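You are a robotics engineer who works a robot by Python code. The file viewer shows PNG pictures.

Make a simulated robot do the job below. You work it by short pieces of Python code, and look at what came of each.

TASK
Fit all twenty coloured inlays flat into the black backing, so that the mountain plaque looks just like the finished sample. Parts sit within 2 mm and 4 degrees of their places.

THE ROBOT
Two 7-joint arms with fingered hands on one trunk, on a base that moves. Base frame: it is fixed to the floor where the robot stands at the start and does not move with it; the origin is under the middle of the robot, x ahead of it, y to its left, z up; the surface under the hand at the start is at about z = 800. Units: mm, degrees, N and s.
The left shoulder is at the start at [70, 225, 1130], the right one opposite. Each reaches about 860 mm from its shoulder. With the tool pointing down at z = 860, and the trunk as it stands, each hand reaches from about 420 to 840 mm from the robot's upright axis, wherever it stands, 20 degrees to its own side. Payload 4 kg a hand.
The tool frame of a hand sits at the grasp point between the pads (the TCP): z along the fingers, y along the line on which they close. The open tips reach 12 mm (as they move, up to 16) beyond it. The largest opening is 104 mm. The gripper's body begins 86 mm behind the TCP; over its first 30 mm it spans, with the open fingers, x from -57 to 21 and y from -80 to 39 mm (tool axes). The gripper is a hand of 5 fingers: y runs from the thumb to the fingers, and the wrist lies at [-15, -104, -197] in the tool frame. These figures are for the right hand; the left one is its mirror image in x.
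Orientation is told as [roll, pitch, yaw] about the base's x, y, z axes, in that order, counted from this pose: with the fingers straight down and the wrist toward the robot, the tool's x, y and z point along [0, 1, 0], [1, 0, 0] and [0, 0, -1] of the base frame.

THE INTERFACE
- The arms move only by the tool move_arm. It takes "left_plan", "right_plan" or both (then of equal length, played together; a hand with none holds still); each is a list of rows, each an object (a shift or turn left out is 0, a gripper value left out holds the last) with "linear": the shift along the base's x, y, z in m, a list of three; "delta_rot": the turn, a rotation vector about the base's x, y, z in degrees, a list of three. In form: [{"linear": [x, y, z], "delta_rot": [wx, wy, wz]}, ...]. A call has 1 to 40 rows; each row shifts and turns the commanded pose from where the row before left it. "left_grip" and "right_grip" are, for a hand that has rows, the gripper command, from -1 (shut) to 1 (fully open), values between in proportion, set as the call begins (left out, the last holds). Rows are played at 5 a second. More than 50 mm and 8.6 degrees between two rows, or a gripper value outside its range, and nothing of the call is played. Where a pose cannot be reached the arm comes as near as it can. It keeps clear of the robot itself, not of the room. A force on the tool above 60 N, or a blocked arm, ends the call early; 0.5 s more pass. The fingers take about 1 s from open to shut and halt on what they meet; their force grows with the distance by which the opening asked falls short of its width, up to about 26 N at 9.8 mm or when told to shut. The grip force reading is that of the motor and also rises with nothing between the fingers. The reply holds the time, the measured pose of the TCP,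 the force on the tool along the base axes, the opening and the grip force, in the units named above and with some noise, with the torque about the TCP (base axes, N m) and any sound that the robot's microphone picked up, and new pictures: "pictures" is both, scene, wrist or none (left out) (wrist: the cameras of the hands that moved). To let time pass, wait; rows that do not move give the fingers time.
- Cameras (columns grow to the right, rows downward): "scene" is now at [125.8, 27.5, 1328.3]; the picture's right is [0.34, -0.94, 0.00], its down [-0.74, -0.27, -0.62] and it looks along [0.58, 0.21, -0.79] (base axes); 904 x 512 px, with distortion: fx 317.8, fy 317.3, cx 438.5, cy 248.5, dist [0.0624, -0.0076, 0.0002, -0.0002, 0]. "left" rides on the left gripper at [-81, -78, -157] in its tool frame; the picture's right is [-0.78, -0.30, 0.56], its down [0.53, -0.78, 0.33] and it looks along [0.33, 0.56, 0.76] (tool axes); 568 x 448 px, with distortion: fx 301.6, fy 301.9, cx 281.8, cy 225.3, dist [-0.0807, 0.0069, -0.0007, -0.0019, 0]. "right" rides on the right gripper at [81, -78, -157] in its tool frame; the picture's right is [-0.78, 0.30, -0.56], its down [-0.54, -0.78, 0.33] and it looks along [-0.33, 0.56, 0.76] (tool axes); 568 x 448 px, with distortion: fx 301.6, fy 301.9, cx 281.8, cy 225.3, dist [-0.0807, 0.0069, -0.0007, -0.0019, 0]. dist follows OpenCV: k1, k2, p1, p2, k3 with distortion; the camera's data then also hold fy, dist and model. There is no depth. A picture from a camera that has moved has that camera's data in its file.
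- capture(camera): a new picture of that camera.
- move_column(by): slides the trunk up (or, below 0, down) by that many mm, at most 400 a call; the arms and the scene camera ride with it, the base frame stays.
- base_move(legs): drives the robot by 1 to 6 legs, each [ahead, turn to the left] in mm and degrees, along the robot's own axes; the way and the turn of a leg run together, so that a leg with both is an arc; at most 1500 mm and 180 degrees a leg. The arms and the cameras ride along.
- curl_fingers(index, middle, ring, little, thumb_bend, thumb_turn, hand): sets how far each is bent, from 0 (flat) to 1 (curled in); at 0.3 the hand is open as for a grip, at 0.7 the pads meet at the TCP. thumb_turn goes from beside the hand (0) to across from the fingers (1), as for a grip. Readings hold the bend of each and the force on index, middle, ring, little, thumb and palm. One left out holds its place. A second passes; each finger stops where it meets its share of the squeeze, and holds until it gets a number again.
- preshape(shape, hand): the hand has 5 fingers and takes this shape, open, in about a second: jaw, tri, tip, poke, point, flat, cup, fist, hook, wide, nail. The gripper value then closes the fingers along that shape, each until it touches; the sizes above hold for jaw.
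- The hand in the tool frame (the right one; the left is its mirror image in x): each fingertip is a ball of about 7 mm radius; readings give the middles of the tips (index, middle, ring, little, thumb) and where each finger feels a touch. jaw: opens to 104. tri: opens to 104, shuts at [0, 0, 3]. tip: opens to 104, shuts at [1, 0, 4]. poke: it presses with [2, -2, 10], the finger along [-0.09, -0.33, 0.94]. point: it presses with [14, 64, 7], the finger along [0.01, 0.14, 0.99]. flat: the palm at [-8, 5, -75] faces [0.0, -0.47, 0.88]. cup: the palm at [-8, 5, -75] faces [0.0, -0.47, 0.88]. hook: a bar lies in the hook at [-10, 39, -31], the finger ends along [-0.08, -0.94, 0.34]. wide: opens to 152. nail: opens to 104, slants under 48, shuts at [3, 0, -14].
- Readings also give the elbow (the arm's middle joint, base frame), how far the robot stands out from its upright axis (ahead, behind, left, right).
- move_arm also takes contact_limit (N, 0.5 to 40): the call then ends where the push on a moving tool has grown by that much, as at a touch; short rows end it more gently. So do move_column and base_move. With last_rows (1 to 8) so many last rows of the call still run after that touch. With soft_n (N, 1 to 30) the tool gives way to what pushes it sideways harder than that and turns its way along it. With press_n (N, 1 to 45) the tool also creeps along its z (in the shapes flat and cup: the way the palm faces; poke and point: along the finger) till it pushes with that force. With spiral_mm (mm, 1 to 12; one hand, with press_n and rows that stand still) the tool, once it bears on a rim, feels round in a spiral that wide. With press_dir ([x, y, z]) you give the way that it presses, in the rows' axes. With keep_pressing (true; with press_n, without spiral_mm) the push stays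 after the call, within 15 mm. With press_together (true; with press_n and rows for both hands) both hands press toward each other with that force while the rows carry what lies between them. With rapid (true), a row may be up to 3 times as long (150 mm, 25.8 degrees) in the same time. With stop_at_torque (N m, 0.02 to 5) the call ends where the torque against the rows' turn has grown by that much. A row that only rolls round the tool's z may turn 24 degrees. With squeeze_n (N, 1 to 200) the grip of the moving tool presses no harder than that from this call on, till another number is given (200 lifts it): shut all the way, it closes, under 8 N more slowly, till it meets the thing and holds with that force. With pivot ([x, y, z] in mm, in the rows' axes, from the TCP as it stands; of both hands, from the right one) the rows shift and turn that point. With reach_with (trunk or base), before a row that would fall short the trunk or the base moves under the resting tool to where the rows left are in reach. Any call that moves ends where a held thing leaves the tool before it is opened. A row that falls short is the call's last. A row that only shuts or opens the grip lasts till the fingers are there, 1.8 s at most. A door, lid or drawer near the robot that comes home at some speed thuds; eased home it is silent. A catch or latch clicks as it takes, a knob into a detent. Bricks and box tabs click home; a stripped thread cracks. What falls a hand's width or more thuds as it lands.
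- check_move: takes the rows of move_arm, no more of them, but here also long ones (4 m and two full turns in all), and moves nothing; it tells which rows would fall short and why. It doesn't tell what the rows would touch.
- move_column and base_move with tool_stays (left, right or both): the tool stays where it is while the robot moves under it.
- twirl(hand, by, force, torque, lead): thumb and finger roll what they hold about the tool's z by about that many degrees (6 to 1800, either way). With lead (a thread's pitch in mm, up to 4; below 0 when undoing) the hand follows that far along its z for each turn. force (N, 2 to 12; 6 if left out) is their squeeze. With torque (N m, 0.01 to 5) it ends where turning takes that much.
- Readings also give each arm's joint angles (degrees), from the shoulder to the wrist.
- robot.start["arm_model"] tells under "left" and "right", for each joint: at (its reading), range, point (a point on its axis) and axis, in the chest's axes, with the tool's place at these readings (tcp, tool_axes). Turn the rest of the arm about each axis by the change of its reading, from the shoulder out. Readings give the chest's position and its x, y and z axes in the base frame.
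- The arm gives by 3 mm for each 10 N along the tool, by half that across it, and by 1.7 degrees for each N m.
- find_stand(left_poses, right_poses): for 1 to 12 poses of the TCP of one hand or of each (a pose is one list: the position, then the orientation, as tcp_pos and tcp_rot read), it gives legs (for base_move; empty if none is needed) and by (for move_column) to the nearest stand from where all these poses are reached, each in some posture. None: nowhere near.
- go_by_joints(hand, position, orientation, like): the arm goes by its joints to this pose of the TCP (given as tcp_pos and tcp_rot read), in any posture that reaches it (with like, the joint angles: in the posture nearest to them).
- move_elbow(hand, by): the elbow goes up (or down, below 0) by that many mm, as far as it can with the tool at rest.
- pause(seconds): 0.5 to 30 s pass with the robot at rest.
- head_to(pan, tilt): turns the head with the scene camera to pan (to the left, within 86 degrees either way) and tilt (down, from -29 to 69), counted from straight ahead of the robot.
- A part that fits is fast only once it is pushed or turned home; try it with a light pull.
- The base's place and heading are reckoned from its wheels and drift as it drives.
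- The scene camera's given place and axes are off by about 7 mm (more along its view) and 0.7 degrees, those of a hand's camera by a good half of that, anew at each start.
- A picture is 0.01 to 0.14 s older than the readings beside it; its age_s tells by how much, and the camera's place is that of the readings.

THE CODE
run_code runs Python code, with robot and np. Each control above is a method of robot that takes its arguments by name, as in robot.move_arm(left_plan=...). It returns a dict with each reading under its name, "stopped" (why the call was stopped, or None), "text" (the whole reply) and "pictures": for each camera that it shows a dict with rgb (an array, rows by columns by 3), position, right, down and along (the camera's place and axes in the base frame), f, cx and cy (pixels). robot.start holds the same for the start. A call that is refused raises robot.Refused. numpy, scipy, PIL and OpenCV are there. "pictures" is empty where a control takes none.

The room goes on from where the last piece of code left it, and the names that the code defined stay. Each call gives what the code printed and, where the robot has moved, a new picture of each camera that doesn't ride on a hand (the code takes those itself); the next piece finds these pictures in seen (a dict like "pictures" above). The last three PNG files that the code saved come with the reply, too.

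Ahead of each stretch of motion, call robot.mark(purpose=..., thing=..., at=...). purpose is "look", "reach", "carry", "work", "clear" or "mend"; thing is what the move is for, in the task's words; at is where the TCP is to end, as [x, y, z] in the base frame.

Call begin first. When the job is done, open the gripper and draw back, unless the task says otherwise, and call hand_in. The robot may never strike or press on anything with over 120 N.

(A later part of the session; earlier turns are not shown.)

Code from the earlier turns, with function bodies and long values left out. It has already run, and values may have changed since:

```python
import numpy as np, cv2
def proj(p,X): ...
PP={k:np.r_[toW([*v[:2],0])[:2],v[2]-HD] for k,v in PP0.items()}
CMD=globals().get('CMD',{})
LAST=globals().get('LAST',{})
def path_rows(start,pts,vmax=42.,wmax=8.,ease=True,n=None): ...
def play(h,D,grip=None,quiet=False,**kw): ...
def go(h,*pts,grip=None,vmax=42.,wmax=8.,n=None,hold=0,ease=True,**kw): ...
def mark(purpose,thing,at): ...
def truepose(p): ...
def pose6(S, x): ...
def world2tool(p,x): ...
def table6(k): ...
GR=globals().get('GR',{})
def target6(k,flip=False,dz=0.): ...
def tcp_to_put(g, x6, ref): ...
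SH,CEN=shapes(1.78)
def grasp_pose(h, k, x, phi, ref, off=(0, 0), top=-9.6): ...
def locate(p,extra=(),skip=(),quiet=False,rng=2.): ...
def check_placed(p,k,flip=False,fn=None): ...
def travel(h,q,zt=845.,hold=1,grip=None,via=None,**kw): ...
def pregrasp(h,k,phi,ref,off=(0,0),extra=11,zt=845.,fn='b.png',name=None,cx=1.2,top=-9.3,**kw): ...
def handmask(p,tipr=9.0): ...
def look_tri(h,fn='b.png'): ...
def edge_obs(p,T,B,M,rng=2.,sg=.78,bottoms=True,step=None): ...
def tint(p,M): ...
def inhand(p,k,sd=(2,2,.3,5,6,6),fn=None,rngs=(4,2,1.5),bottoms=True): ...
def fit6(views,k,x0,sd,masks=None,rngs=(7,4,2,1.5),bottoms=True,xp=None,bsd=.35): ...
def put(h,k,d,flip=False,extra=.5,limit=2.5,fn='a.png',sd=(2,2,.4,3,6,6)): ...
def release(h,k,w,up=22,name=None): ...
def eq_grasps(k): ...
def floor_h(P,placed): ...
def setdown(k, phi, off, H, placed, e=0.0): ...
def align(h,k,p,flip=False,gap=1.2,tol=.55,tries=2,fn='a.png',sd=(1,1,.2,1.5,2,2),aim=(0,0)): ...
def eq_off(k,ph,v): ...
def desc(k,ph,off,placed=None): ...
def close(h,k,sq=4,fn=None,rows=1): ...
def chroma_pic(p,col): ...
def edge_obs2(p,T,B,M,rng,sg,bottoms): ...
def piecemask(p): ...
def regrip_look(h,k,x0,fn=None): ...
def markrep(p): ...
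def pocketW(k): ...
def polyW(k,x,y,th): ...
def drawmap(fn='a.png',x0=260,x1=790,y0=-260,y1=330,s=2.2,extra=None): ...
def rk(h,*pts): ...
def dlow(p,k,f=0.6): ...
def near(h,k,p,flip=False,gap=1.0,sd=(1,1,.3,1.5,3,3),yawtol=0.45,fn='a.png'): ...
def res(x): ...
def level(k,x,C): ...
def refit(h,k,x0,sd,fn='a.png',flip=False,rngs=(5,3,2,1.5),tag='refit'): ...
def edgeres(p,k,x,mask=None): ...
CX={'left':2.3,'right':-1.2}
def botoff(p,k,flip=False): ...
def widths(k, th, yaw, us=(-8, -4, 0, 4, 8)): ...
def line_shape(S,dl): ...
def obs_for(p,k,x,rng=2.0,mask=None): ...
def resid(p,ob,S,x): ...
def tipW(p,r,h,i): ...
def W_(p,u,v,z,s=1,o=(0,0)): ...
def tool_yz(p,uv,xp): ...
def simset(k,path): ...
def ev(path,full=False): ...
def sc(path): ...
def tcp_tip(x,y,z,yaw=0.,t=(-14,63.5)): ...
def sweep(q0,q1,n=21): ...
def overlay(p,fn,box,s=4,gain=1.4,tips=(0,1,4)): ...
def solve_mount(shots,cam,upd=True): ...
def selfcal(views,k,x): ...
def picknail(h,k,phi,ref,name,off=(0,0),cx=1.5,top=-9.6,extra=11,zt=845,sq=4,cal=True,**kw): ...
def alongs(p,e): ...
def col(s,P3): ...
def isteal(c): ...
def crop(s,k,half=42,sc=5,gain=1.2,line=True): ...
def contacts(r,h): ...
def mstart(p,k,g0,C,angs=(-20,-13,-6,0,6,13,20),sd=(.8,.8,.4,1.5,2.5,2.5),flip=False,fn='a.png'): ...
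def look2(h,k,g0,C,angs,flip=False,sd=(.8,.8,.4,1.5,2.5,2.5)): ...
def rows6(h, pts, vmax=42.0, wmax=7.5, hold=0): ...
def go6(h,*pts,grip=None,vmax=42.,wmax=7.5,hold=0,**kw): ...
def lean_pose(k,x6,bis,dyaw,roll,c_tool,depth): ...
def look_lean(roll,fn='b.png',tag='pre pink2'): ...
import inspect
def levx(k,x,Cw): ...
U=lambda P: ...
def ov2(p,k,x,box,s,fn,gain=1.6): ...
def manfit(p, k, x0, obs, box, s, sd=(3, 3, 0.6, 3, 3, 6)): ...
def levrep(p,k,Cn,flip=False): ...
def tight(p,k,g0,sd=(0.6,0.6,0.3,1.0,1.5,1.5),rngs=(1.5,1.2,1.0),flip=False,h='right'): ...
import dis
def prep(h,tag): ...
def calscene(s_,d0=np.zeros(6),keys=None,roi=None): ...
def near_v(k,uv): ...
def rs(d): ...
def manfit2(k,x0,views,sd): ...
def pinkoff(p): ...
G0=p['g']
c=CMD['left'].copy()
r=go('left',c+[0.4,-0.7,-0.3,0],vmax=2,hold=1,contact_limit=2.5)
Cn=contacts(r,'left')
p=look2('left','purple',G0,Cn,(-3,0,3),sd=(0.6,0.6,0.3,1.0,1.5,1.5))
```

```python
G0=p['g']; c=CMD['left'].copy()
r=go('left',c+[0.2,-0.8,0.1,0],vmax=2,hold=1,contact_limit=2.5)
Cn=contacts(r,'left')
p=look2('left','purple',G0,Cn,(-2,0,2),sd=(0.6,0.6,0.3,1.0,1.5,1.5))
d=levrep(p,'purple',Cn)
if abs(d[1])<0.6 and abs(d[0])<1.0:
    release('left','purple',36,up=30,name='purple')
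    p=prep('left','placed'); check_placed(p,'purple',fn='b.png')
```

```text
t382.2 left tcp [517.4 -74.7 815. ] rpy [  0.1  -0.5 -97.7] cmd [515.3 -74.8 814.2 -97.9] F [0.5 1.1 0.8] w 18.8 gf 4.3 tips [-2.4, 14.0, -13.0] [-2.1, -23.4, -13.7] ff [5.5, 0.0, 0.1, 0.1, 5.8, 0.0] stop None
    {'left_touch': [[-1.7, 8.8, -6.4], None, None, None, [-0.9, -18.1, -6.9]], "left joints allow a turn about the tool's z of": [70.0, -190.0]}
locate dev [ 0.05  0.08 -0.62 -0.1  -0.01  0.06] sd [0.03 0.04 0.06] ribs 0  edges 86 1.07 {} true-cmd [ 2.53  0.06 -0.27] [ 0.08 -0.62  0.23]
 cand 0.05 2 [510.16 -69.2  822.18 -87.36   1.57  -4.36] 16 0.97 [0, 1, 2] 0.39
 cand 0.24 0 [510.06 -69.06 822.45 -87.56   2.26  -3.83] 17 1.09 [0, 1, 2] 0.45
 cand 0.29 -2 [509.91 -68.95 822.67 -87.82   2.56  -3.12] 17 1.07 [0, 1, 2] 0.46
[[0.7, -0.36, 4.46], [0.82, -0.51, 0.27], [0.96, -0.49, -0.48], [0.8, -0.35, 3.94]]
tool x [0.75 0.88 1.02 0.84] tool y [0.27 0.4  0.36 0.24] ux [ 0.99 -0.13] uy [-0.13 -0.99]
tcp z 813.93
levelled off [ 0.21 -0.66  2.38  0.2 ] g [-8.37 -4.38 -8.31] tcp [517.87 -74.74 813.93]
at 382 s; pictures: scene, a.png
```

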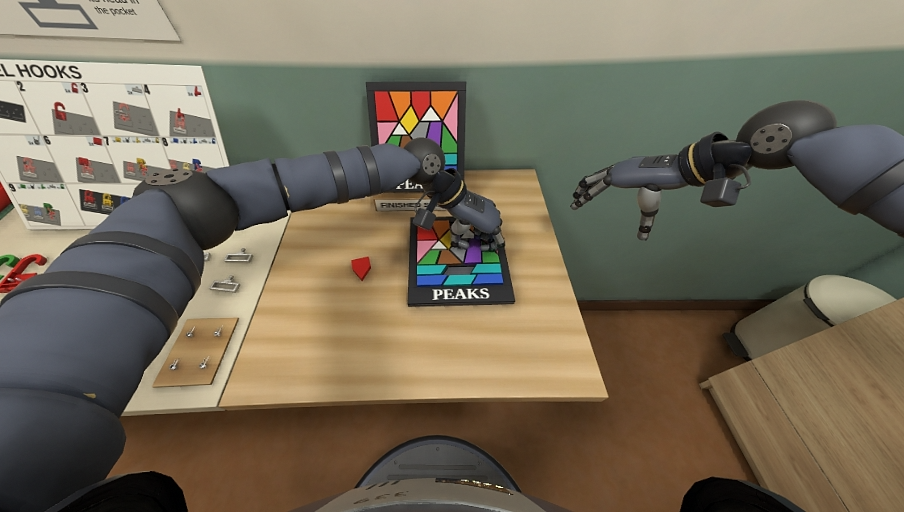

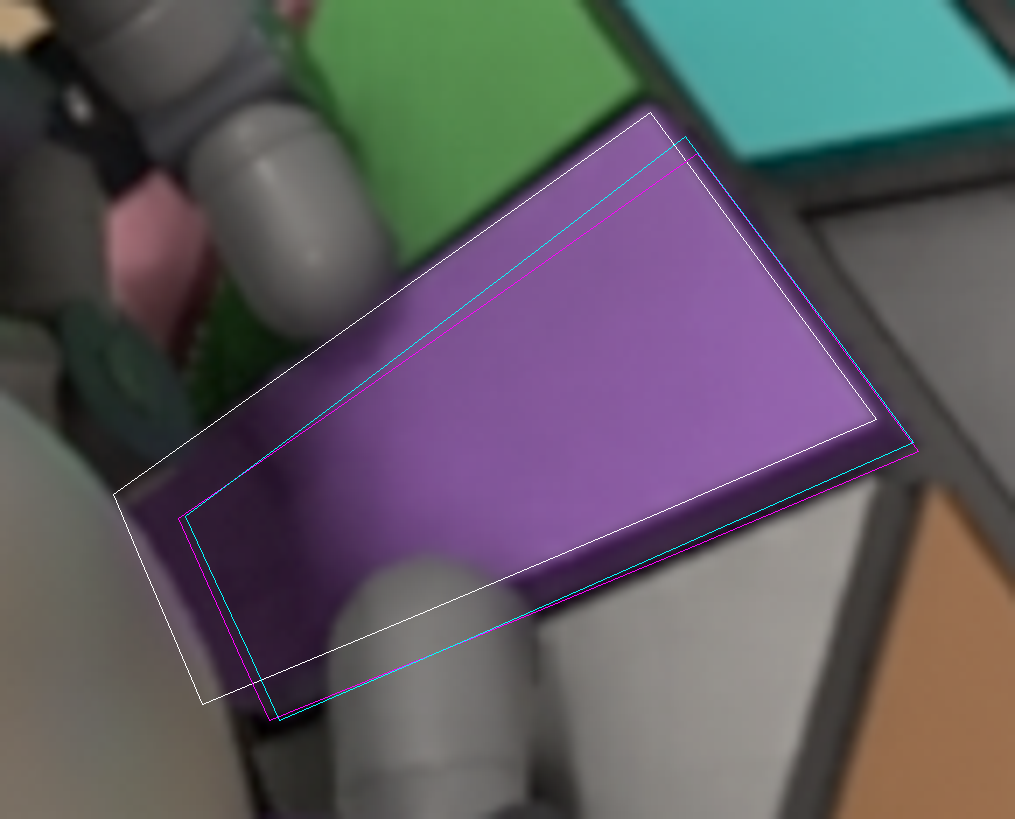

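```python
c=CMD['left'].copy()
r=go('left',c+[-0.6,0.2,0,0],vmax=2,hold=1,contact_limit=2.5)
Cn=contacts(r,'left')
p=look2('left','purple',G0,Cn,(-2,0,2),sd=(0.5,0.5,0.3,0.7,1.0,1.0))
d=levrep(p,'purple',Cn)
e=np.array(pose6(SH['purple'],p['x'])[1])-np.array(pose6(SH['purple'],target6('purple'))[1])
if np.abs(e[:,:2]).max()<0.75:
    release('left','purple',36,up=30,name='purple')
    p=prep('left','placed'); check_placed(p,'purple',fn='b.png')
```

```text
t383.3 left tcp [516.9 -74.9 814.8] rpy [  0.1  -0.6 -97.7] cmd [516.9 -74.9 814.8 -97.7] F [0.1 1.2 1.4] w 18.8 gf 3.8 tips [-2.4, 14.0, -13.0] [-2.1, -23.4, -13.7] ff [5.3, 0.1, 0.1, 0.0, 7.4, 0.0] stop stopped in row 2 (left hand): the force on the tool changed by as much as was asked; the commanded pose now lies on the row's line, as far along as the tool got
    {'left_touch': [[-1.3, 8.5, -6.9], None, None, None, [-0.7, -18.8, -7.1]], "left joints allow a turn about the tool's z of": [70.0, -190.0]}
locate dev [ 0.35 -0.11 -0.71 -0.09 -0.04  0.04] sd [0.03 0.04 0.06] ribs 0  edges 86 1.09 {} true-cmd [ 0.4   0.1  -0.98] [ 0.12 -0.69  0.07]
 cand 0.19 0 [509.46 -68.94 822.28 -87.62   1.83  -3.37] 18 1.09 [0, 1, 2] 0.38
 cand 0.33 -2 [509.27 -68.83 822.49 -88.01   2.21  -2.45] 18 1.09 [0, 1, 2] 0.39
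 cand 0.36 2 [509.63 -69.05 822.06 -87.24   1.43  -4.29] 18 1.14 [0, 1, 2] 0.38
[[-0.11, -0.21, 4.04], [0.0, -0.08, 0.95], [-0.01, -0.07, 0.01], [-0.11, -0.2, 3.4]]
tool x [-0.08  0.01 -0.   -0.09] tool y [0.22 0.08 0.07 0.21] ux [ 0.99 -0.13] uy [-0.13 -0.99]
tcp z 813.82
levelled off [-0.54 -0.4   2.39 -0.07] g [-8.57 -4.61 -8.54] tcp [517.34 -74.76 813.82]
locate dev [ 0.11 -0.2  -0.83 -0.1  -0.03  0.03] sd [0.05 0.05 0.08] ribs 0  edges 94 0.89 {} true-cmd [0.64 1.54 1.08] [ 0.14 -0.71  0.1 ]
placed purple flat fit [-0.15 -0.35  0.21] 12 0.25 [0, 1, 3] free [-0.17 -0.19  0.11  0.21  2.02 -0.43] 0.16 [0.29 0.54 0.97 0.41 4.45 1.96]
at 388 s; pictures: scene, a.png, b.png
```

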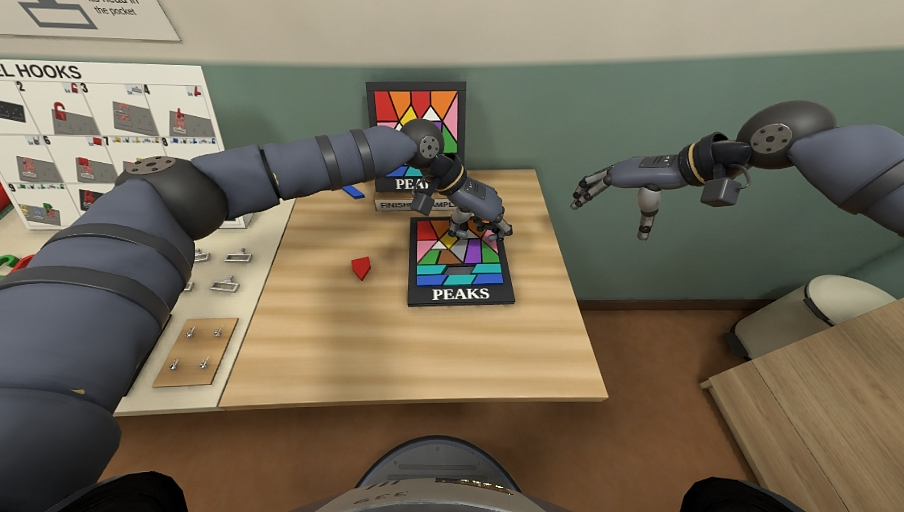

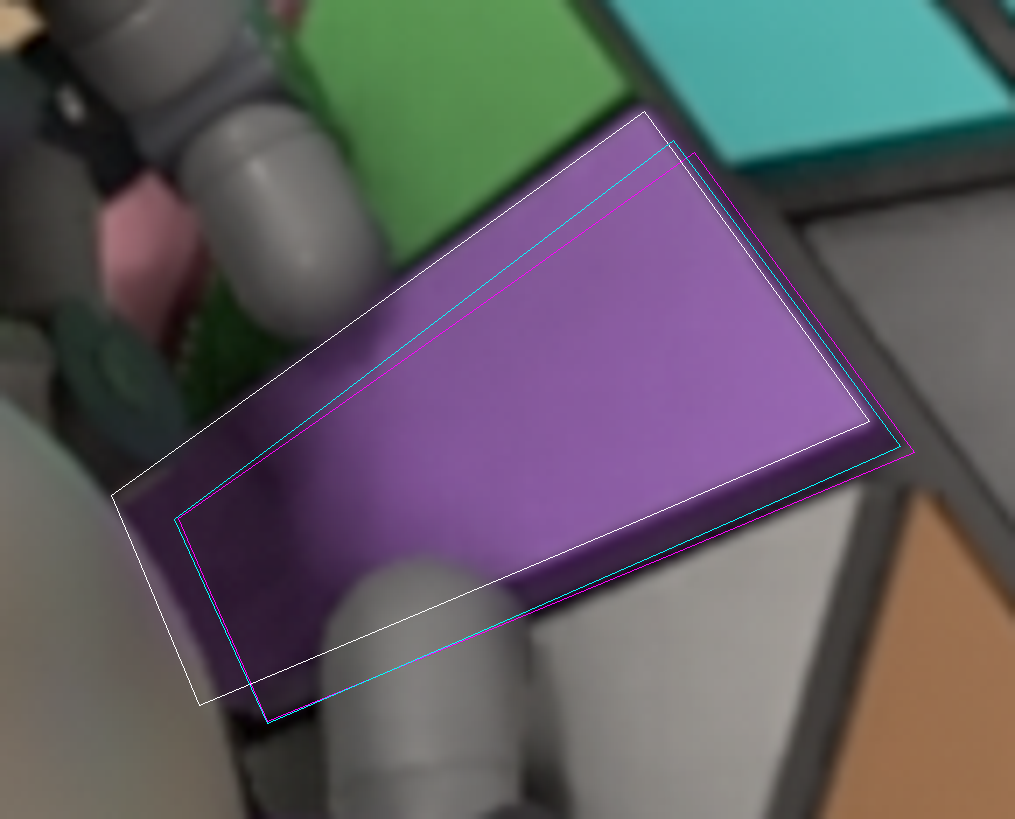

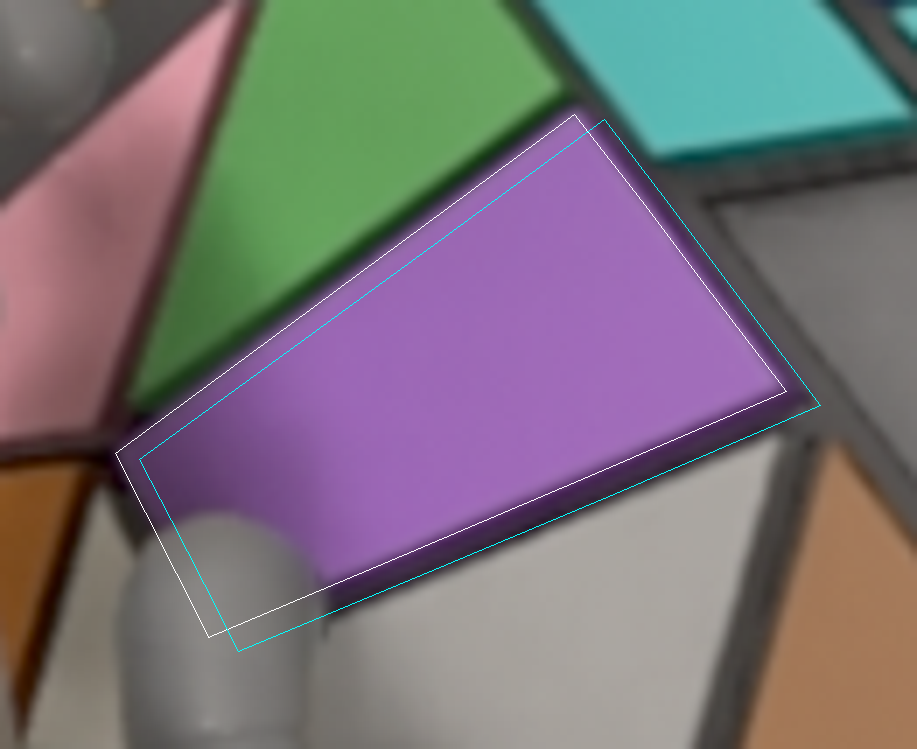

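```python
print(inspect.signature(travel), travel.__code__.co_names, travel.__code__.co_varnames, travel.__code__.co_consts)
dis.dis(pregrasp)
CX['left']=1.5
print(grasp_pose('left','blueM',table6('blueM'),90,-42), widths('blueM',PP['blueM'][2],-42.1))
```

```text
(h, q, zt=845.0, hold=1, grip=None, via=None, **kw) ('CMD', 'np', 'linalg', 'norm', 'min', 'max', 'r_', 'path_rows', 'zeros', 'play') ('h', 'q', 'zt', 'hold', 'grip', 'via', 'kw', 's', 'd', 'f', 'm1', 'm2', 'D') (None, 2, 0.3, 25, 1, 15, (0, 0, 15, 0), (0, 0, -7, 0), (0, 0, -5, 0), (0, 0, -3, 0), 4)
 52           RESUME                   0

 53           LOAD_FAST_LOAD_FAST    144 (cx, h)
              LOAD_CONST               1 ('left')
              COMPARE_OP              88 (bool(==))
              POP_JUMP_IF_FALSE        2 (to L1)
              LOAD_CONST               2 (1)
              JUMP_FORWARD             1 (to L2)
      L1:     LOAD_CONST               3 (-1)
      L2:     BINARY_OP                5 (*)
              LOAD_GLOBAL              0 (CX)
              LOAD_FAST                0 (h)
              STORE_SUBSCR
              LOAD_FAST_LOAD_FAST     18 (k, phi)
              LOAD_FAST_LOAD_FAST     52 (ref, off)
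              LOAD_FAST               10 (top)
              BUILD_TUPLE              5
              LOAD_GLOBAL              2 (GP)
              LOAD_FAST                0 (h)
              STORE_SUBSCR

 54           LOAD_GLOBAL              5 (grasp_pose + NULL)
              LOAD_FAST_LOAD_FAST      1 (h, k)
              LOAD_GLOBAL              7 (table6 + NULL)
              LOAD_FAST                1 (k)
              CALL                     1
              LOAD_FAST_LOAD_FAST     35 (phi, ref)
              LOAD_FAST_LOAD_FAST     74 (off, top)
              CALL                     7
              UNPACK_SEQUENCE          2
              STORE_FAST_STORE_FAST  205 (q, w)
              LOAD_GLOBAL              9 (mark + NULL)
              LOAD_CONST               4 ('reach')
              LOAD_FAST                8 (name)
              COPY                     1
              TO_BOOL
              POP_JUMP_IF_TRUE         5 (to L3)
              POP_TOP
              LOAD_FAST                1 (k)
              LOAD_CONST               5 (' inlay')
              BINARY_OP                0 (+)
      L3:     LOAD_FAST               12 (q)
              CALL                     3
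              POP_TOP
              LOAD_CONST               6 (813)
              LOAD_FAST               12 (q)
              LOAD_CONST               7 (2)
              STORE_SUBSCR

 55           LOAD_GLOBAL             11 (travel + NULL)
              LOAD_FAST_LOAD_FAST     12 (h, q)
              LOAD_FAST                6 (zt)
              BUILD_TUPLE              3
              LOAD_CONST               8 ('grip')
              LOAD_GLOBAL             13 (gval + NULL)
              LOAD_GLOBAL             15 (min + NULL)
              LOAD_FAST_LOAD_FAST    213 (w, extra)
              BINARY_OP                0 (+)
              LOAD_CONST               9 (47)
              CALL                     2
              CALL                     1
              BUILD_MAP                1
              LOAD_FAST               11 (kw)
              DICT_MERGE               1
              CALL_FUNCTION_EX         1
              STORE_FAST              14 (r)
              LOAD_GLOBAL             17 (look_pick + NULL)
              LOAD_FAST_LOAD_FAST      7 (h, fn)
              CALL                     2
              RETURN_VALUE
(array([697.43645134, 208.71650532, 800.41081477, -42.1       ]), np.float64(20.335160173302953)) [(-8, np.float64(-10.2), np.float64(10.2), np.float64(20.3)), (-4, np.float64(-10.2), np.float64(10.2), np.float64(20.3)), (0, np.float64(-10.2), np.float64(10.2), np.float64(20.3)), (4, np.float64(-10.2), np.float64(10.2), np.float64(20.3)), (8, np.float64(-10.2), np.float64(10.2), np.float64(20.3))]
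at 388 s; pictures: none, as the robot has not moved
```

```python
dis.dis(travel)
```

```text
47           RESUME                   0

 48           LOAD_GLOBAL              0 (CMD)
              LOAD_FAST                0 (h)
              BINARY_SUBSCR
              STORE_FAST               7 (s)
              LOAD_GLOBAL              2 (np)
              LOAD_ATTR                4 (linalg)
              LOAD_ATTR                7 (norm + NULL|self)
              LOAD_FAST                1 (q)
              LOAD_CONST               0 (None)
              LOAD_CONST               1 (2)
              BINARY_SLICE
              LOAD_FAST                7 (s)
              LOAD_CONST               0 (None)
              LOAD_CONST               1 (2)
              BINARY_SLICE
              BINARY_OP               10 (-)
              CALL                     1
              STORE_FAST               8 (d)
              LOAD_GLOBAL              9 (min + NULL)
              LOAD_CONST               2 (0.3)
              LOAD_CONST               3 (25)
              LOAD_GLOBAL             11 (max + NULL)
              LOAD_FAST                8 (d)
              LOAD_CONST               4 (1)
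              CALL                     2
              BINARY_OP               11 (/)
              CALL                     2
              STORE_FAST               9 (f)

 49           LOAD_FAST                7 (s)
              LOAD_CONST               4 (1)
              LOAD_FAST                9 (f)
              BINARY_OP               10 (-)
              BINARY_OP                5 (*)
              LOAD_FAST_LOAD_FAST     25 (q, f)
              BINARY_OP                5 (*)
              BINARY_OP                0 (+)
              STORE_FAST_LOAD_FAST   167 (m1, s)
              LOAD_FAST                9 (f)
              BINARY_OP                5 (*)
              LOAD_FAST                1 (q)
              LOAD_CONST               4 (1)
              LOAD_FAST                9 (f)
              BINARY_OP               10 (-)
              BINARY_OP                5 (*)
              BINARY_OP                0 (+)
              STORE_FAST              11 (m2)
              LOAD_GLOBAL             11 (max + NULL)
              LOAD_FAST_LOAD_FAST     39 (zt, s)
              LOAD_CONST               1 (2)
              BINARY_SUBSCR
              CALL                     2
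              LOAD_FAST               10 (m1)
              LOAD_CONST               1 (2)
              STORE_SUBSCR
              LOAD_GLOBAL             11 (max + NULL)
              LOAD_FAST_LOAD_FAST     33 (zt, q)
              LOAD_CONST               1 (2)
              BINARY_SUBSCR
              LOAD_CONST               5 (15)
              BINARY_OP                0 (+)
              CALL                     2
              LOAD_FAST               11 (m2)
              LOAD_CONST               1 (2)
              STORE_SUBSCR

 50           LOAD_GLOBAL              2 (np)
              LOAD_ATTR               12 (r_)
              LOAD_GLOBAL             15 (path_rows + NULL)
              LOAD_FAST_LOAD_FAST    122 (s, m1)
              BUILD_LIST               1
              LOAD_FAST                5 (via)
              COPY                     1
              TO_BOOL
              POP_JUMP_IF_TRUE         2 (to L1)
              POP_TOP
              BUILD_LIST               0
      L1:     BINARY_OP                0 (+)
              LOAD_FAST_LOAD_FAST    177 (m2, q)
              BUILD_LIST               0
              LOAD_CONST               6 ((0, 0, 15, 0))
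              LIST_EXTEND              1
              BINARY_OP                0 (+)
              BUILD_LIST               2
              BINARY_OP                0 (+)
              CALL                     2
              BUILD_LIST               0
              LOAD_CONST               7 ((0, 0, -7, 0))
              LIST_EXTEND              1
              BUILD_LIST               0
              LOAD_CONST               8 ((0, 0, -5, 0))
              LIST_EXTEND              1
              BUILD_LIST               0
              LOAD_CONST               9 ((0, 0, -3, 0))
              LIST_EXTEND              1
              BUILD_LIST               3
              LOAD_GLOBAL              2 (np)
              LOAD_ATTR               17 (zeros + NULL|self)
              LOAD_FAST                3 (hold)
              LOAD_CONST              10 (4)
              BUILD_TUPLE              2
              CALL                     1
              BUILD_TUPLE              3
              BINARY_SUBSCR
              STORE_FAST              12 (D)

 51           LOAD_GLOBAL             19 (play + NULL)
              LOAD_FAST_LOAD_FAST     12 (h, D)
              LOAD_FAST                4 (grip)
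              BUILD_TUPLE              3
              BUILD_MAP                0
              LOAD_FAST                6 (kw)
              DICT_MERGE               1
              CALL_FUNCTION_EX         1
              RETURN_VALUE
at 388 s; pictures: none, as the robot has not moved
```

```python
_travel=travel
def travel(h,q,zt=845.0,hold=1,grip=None,via=None,**kw):
    s=CMD[h]; q=np.array(q,float)
    D=np.r_[path_rows(s,[np.array(v,float) for v in via]+[q+[0,0,15,0]]),[[0,0,-7,0],[0,0,-5,0],[0,0,-3,0]],np.zeros((hold,4))]
    return play(h,D,grip=grip,**kw)
out=picknail('left','blueM',90,-42,'middle blue',cx=1.5,via=[[528,20,852,-80],[570,160,854,-52],[630,218,850,-42],[680,216,843,-42.1]])
travel=_travel
r=LAST['r']; print(r.get('left_touch'), GR['left'][0], CMD['left'])
```

```text
t391.0 left tcp [698.5 208.4 811.7] rpy [  0.4  -0.6 -41.9] cmd [697.4 208.7 813.  -42.1] F [ 0.6 -0.1  0.3] w 32.8 gf 0.2 tips [-2.1, 23.4, -14.9] [-2.1, -23.5, -15.1] ff [0.0, 0.1, 0.0, 0.1, 0.1, 0.0] stop None
    {"left joints allow a turn about the tool's z of": [30.0, -130.0]}
locate dev [-0.52 -0.02 -0.02  0.   -0.   -0.01] sd [0.22 0.6  0.5 ] ribs 0  edges 2 0.56 {} true-cmd [ 1.07 -0.11 -1.3 ] [ 0.37 -0.62  0.21]
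pick blueM [ 0.27 -0.2  -0.03] {'n': 22, 'rms': 1.11, 'sd': array([0.06, 0.07, 0.05, 0.15, 0.05, 0.05]), 'edges': [0, 1, 2, 3], 'bias': -0.13}
to go [ -0.8   -0.09 -11.29  -0.24] width 20.3
selfcal blueM [[0.22, -0.16], [-0.0, 0.1], [-0.21, 0.12], [0.17, -0.09]] 32.4 19.6
t392.0 left tcp [697.5 207.9 800.9] rpy [  0.4  -0.6 -41.9] cmd [696.6 208.6 801.  -42.1] F [-0.8  0.2 -0.3] w 32.8 gf 0.1 tips [-2.1, 23.4, -14.9] [-2.1, -23.5, -15.1] ff [0.0, 0.1, 0.0, 0.0, 0.0, 0.0] stop None
    {"left joints allow a turn about the tool's z of": [30.0, -130.0]}
t393.7 left tcp [697.1 208.3 801.1] rpy [  0.4  -0.6 -41.9] cmd [696.6 208.6 801.  -42.1] F [0.1 0.3 0.5] w 14.2 gf 3.9 tips [-3.0, 13.7, -13.2] [-2.2, -17.1, -15.0] ff [5.0, 0.0, 0.0, 0.0, 5.4, 0.1] stop None
    {'left_mean force': [-0.03, 0.05, 0.49], 'left_touch': [[-0.1, 8.5, -8.1], None, None, None, [0.9, -11.1, -8.5]], "left joints allow a turn about the tool's z of": [30.0, -130.0]}
[[-3.0, 13.7, -13.2], [9.0, -4.1, -52.8]]
locate dev [0. 0. 0. 0. 0. 0.] sd [0.6 0.6 0.5] ribs 0  edges 0  {} true-cmd [ 0.67 -0.3   0.13] [ 0.39 -0.59  0.24]
gripped blueM [0.08 0.29 0.   0.09 0.01 0.04] {'n': 8, 'rms': 0.17, 'sd': array([0.14, 0.12, 0.05, 0.34, 0.39, 0.39]), 'edges': [1, 2, 3], 'bias': 0.04} in tool [ 2.24 -0.87 -8.86]
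[[-0.1, 8.5, -8.1], None, None, None, [0.9, -11.1, -8.5]] [ 2.2435054  -0.87281221 -8.86016187] [696.64044808 208.62715718 801.01179109 -42.1       ]
at 394 s; pictures: scene, c.png, b.png
```

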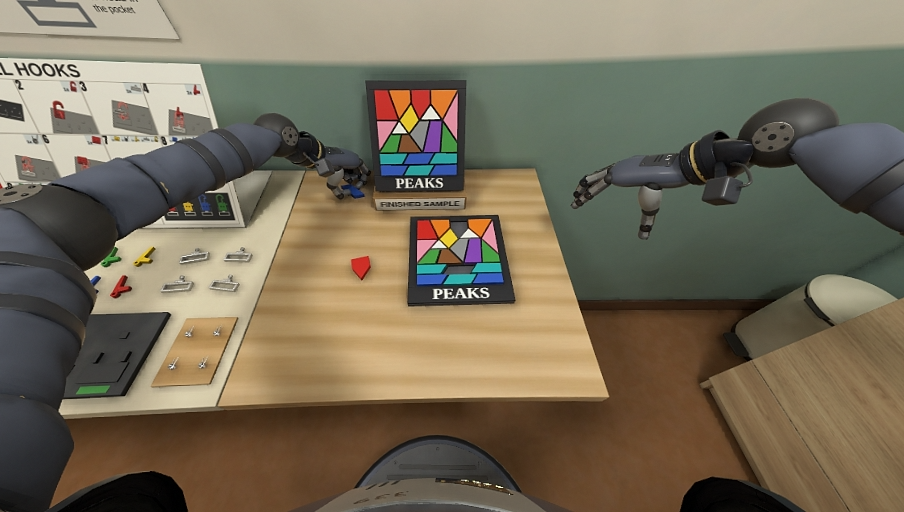

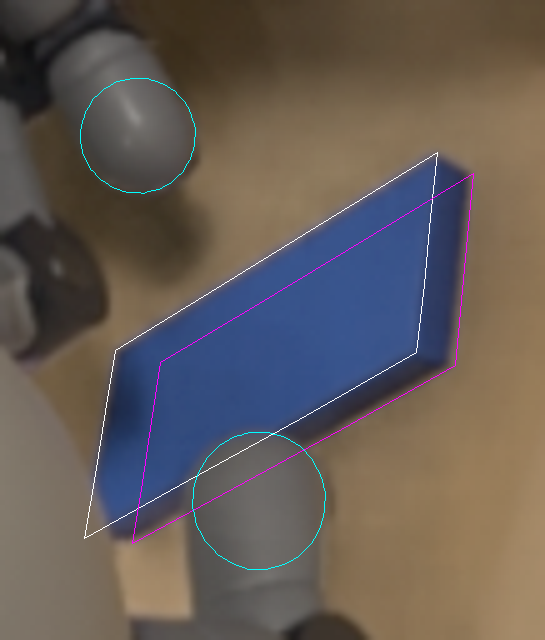

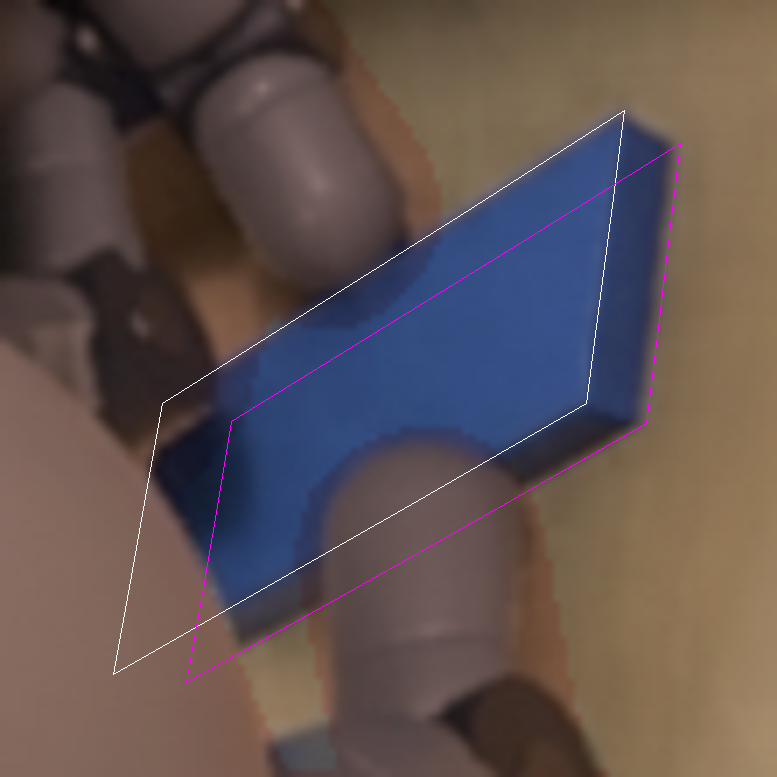

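```python
G0=GR['left']; q=tcp_to_put(G0,target6('blueM'),2); print(q)
c=CMD['left'].copy()
mark('carry','middle blue inlay',[q[0],q[1],813])
r=go('left',c+[0,0,8,0],c+[-6,4,28,0],[630,214,848,-34],[545,130,851,-16],[q[0]+8,q[1]+18,846,q[3]-1],[q[0],q[1],829,q[3]],vmax=34,hold=1)
Cn=contacts(r,'left'); print(Cn)
p=look2('left','blueM',G0,Cn,(-16,-11,-6,0,6,11,16))
d=levrep(p,'blueM',Cn)
```

```text
[468.46978814 -39.88477778 811.44910775   2.62437962]
t397.1 left tcp [467.1 -39.7 826.9] rpy [ 0.3 -0.6  2.5] cmd [468.5 -39.9 829.    2.6] F [ 1.1 -0.1  0.5] w 14.3 gf 4.4 tips [-3.0, 13.7, -13.2] [-2.2, -17.1, -15.0] ff [4.4, 0.0, 0.0, 0.0, 4.4, 0.0] stop None
    {'left_touch': [[0.9, 8.7, -7.9], None, None, None, [1.3, -11.2, -7.0]], "left joints allow a turn about the tool's z of": [240.0, -80.0]}
[[  0.9   8.7  -7.9]
 [  1.3 -11.2  -7. ]]
locate dev [ 0.13 -0.48  0.62 -0.06 -0.02  0.03] sd [0.07 0.03 0.09] ribs 2 0.17 edges 86 0.57 {} true-cmd [-1.04 -0.39 -1.37] [ 0.22 -0.61 -0.14]
 cand -0.58 6 [466.35 -37.99 836.58 -85.96   6.31  -0.25] 13 0.35 [1, 2, 3] 0.04
 cand -0.39 11 [466.3  -38.   836.72 -85.72   6.9   -0.1 ] 13 0.35 [1, 2, 3] 0.03
 cand -0.09 0 [466.4  -37.99 836.4  -86.24   5.54  -0.42] 13 0.45 [1, 2, 3] 0.05
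[[-1.66, 0.92, 18.56], [-1.97, 0.28, 19.66], [-0.55, 0.67, 14.1], [-0.23, 1.31, 12.99]]
tool x [0.99 0.36 0.69 1.32] tool y [-1.62 -1.96 -0.52 -0.18] ux [-0.04  1.  ] uy [1.   0.04]
tcp z 827.63
levelled off [-1.14 -0.15 16.12  1.59] g [ 2.37 -0.89 -8.95] tcp [467.43 -40.28 827.63]
at 397 s; pictures: scene, a.png
```

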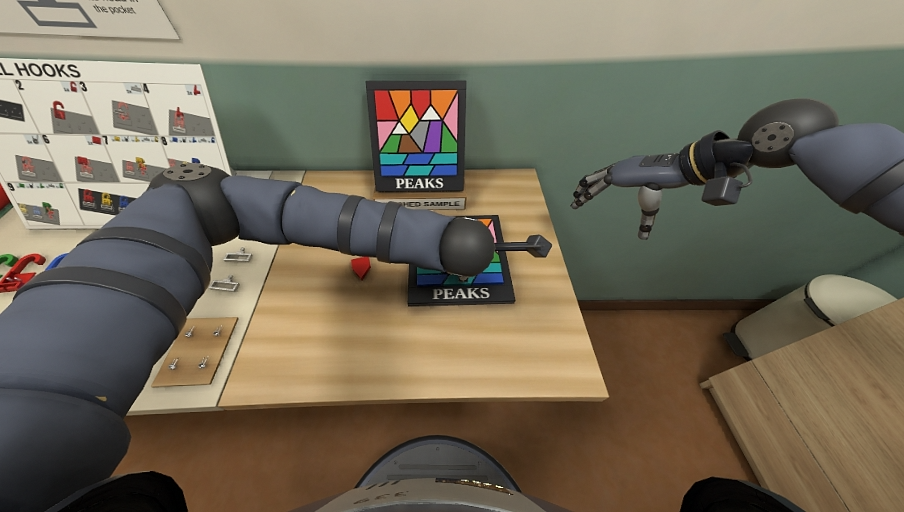

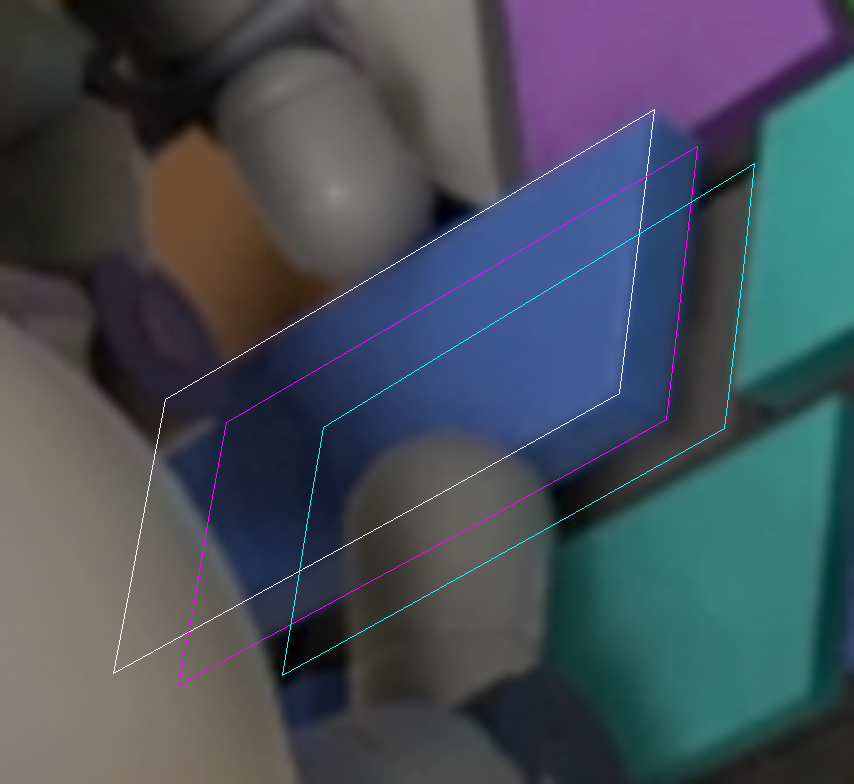

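```python
p2=prep('right','obs'); locate(p2,extra=[pose6(SH['blueM'],p['x'])])
u=np.array(proj(p2,pose6(SH['blueM'],p['x'])[0])); b=(int(u[:,0].min()-40),int(u[:,1].min()-30),int(u[:,0].max()+40),int(u[:,1].max()+40)); print(b)
ov2(p2,'blueM',p['x'],b,9,'b.png',1.5)
```

```text
locate dev [-0.56  0.5   0.15 -0.    0.01  0.03] sd [0.25 0.22 0.31] ribs 1 0.11 edges 44 0.6 {} true-cmd [-1.14  1.31  0.45] [-0.38 -0.3   0.15]
(58, -25, 171, 105)
at 397 s; pictures: b.png
```

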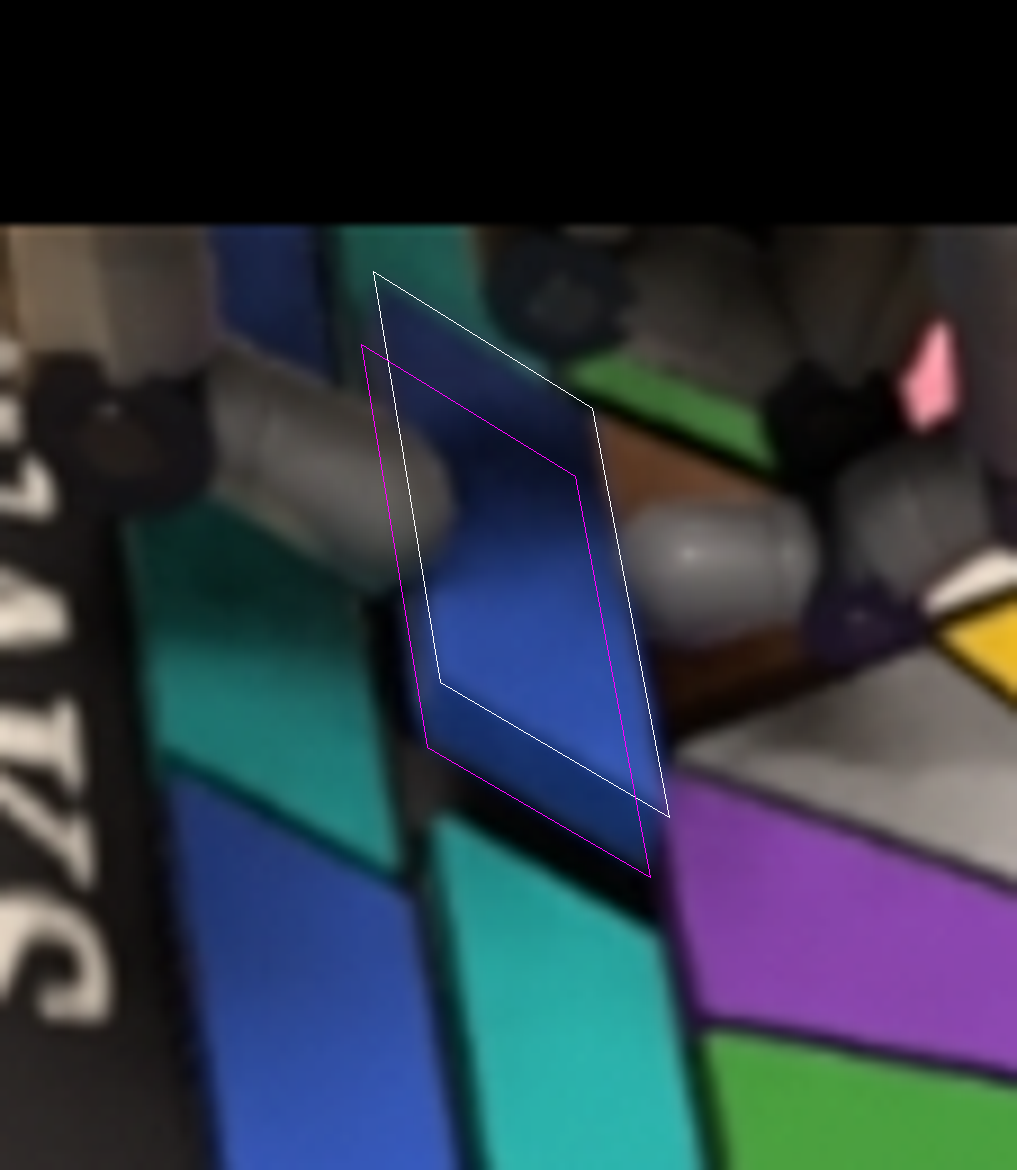

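```python
def mask2(p2,p,h='left'):
    M=p2['mask'].copy(); tp,tR=truepose(p); import cv2
    m=np.ones(M.shape,np.uint8)
    for i,sg in ((0,1),(4,-1)):
        t=np.array(p['tips'][i],float)
        for a in np.linspace(0,22,8):
            c=tp+tR@(t+np.array([0,sg*a,-0.45*a])); u=np.array(proj(p2,c[None]))[0]
            rad=8.5*p2['f']/np.linalg.norm(c-np.array(p2['position']))
            cv2.circle(m,(int(round(u[0])),int(round(u[1]))),int(round(rad)),0,-1)
    return M&(m>0)
def joint(p,p2,k,x0,sd=(1.5,1.5,1,2,4,3)):
    xx,info=fit6([p,p2],k,np.array(x0,float),sd,masks=[piecemask(p),mask2(p2,p)],rngs=(2.5,2,1.5,1.2)); print('joint',np.round(xx,2),info['n'],round(info['rms'],2),np.round(info['sd'],2))
    p['x']=xx; p['g']=world2tool(p,xx); botoff(p,k); return xx
xx=joint(p,p2,'blueM',p['x']); d=levrep(p,'blueM',Cn); ov2(p2,'blueM',xx,(b[0],0,b[2],b[3]),9,'b.png',1.5); ov2(p,'blueM',xx,(230,220,360,340),8,'a.png',1.5)
```

```text
joint [466.07 -38.37 837.22 -86.33   5.56  -0.96] 26 0.76 [0.14 0.17 0.3  0.38 0.58 0.79]
[[-1.69, 0.38, 19.04], [-1.94, -0.1, 19.75], [-0.82, 0.19, 14.89], [-0.57, 0.67, 14.16]]
levelled off [-1.39 -0.48 16.82  1.22] g [ 2.   -1.18 -9.6 ] tcp [467.43 -40.28 827.63]
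at 397 s; pictures: b.png, a.png
```

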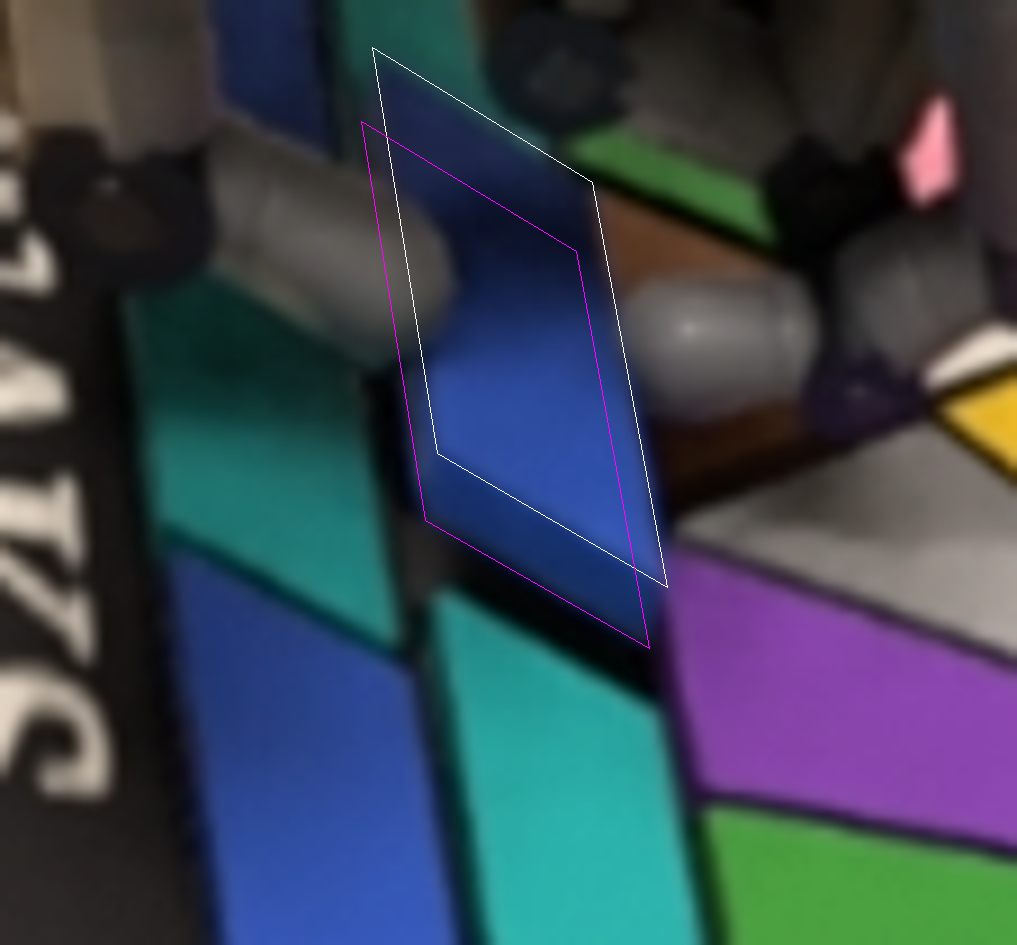

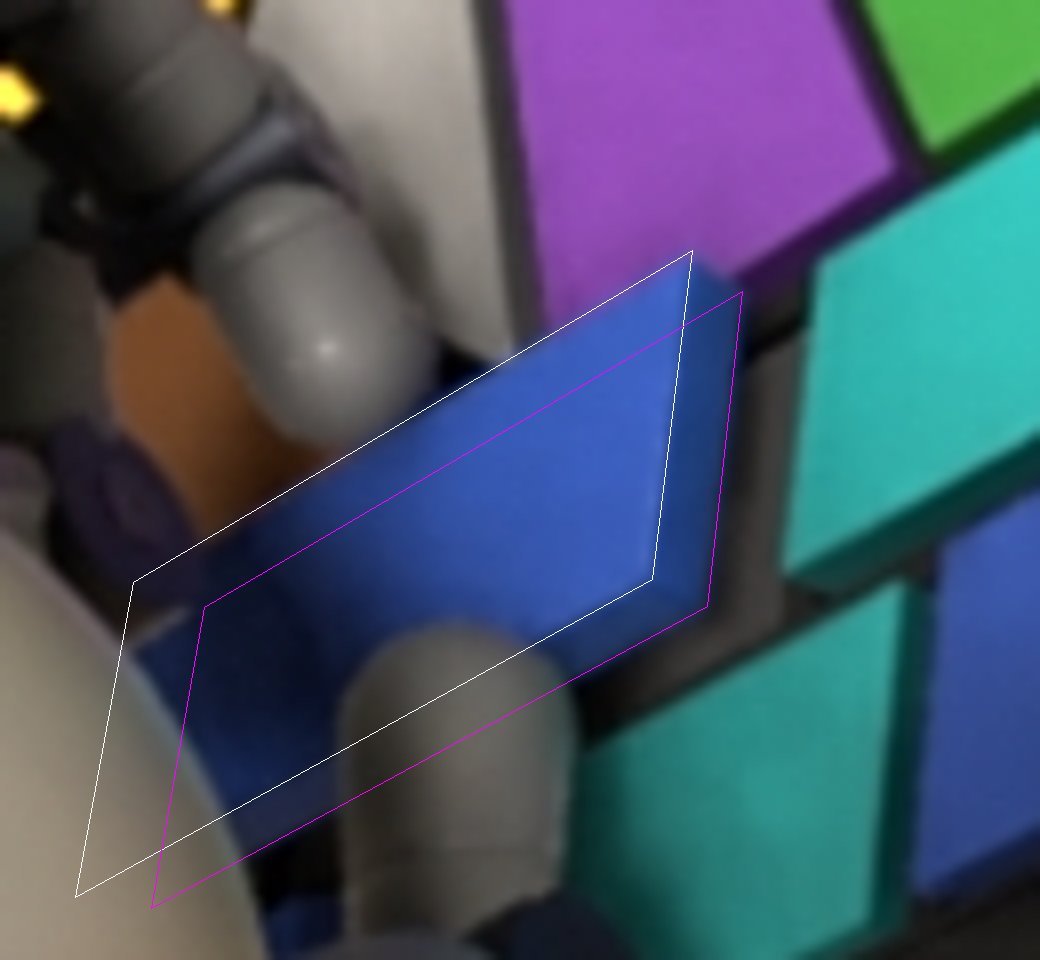

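```python
G0=p['g']; c=CMD['left'].copy()
r=go('left',c+[1.3,0.2,-3,-0.85],c+[1.3,0.2,-8.8,-0.85],vmax=4,hold=1,contact_limit=3)
Cn=contacts(r,'left')
p=look2('left','blueM',G0,Cn,(-3,0,3),sd=(0.6,0.6,0.3,1.0,1.5,1.5))
d=levrep(p,'blueM',Cn)
p2=prep('right','obs'); locate(p2,extra=[pose6(SH['blueM'],p['x'])])
xx=joint(p,p2,'blueM',p['x']); d=levrep(p,'blueM',Cn); ov2(p2,'blueM',xx,(b[0],0,b[2],b[3]),9,'b.png',1.5)
```

```text
t398.2 left tcp [469.8 -40.8 820.8] rpy [ 0.2 -0.6  1.9] cmd [469.8 -39.7 820.2   1.8] F [-0.6 -0.1  0.3] w 14.3 gf 4.2 tips [-3.0, 13.7, -13.2] [-2.2, -17.1, -15.0] ff [4.4, 0.0, 0.1, 0.0, 4.4, 0.1] stop None
    {'left_touch': [[1.1, 9.1, -7.4], None, None, None, [1.5, -11.7, -7.3]], "left joints allow a turn about the tool's z of": [240.0, -90.0]}
locate dev [-0.15  0.66 -0.35 -0.04  0.01  0.01] sd [0.06 0.03 0.09] ribs 2 0.21 edges 85 0.6 {} true-cmd [ 0.52 -0.32  0.1 ] [ 0.18 -0.6   0.14]
 cand -0.57 0 [468.91 -37.95 829.86 -86.52   6.45  -0.7 ] 13 0.4 [1, 2, 3] -0.01
 cand -0.53 3 [468.9  -37.89 829.95 -86.2    7.32  -0.58] 13 0.37 [1, 2, 3] -0.0
 cand -0.21 -3 [468.92 -38.03 829.77 -86.89   5.46  -0.79] 13 0.52 [1, 2, 3] -0.02
[[1.17, 0.89, 11.95], [0.96, 0.46, 12.94], [1.91, 0.83, 7.28], [2.12, 1.26, 6.28]]
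tool x [0.85 0.43 0.76 1.19] tool y [1.2  0.97 1.94 2.16] ux [-0.03  1.  ] uy [1.   0.03]
tcp z 820.3
levelled off [ 1.44 -0.02  9.44  1.04] g [ 2.14 -1.21 -9.57] tcp [470.29 -40.01 820.3 ]
locate dev [-0.6   0.54  0.13  0.   -0.    0.01] sd [0.25 0.23 0.31] ribs 1 0.48 edges 41 0.53 {} true-cmd [-1.24  1.04  0.16] [-0.37 -0.31  0.13]
joint [468.99 -37.96 829.63 -86.71   5.73  -0.81] 24 0.55 [0.17 0.17 0.4  0.38 0.74 0.88]
[[1.33, 0.75, 11.48], [1.16, 0.41, 12.29], [1.94, 0.69, 7.27], [2.11, 1.04, 6.43]]
levelled off [ 1.52 -0.08  9.23  0.84] g [ 2.12 -1.13 -9.34] tcp [470.29 -40.01 820.3 ]
at 398 s; pictures: scene, a.png, b.png
```

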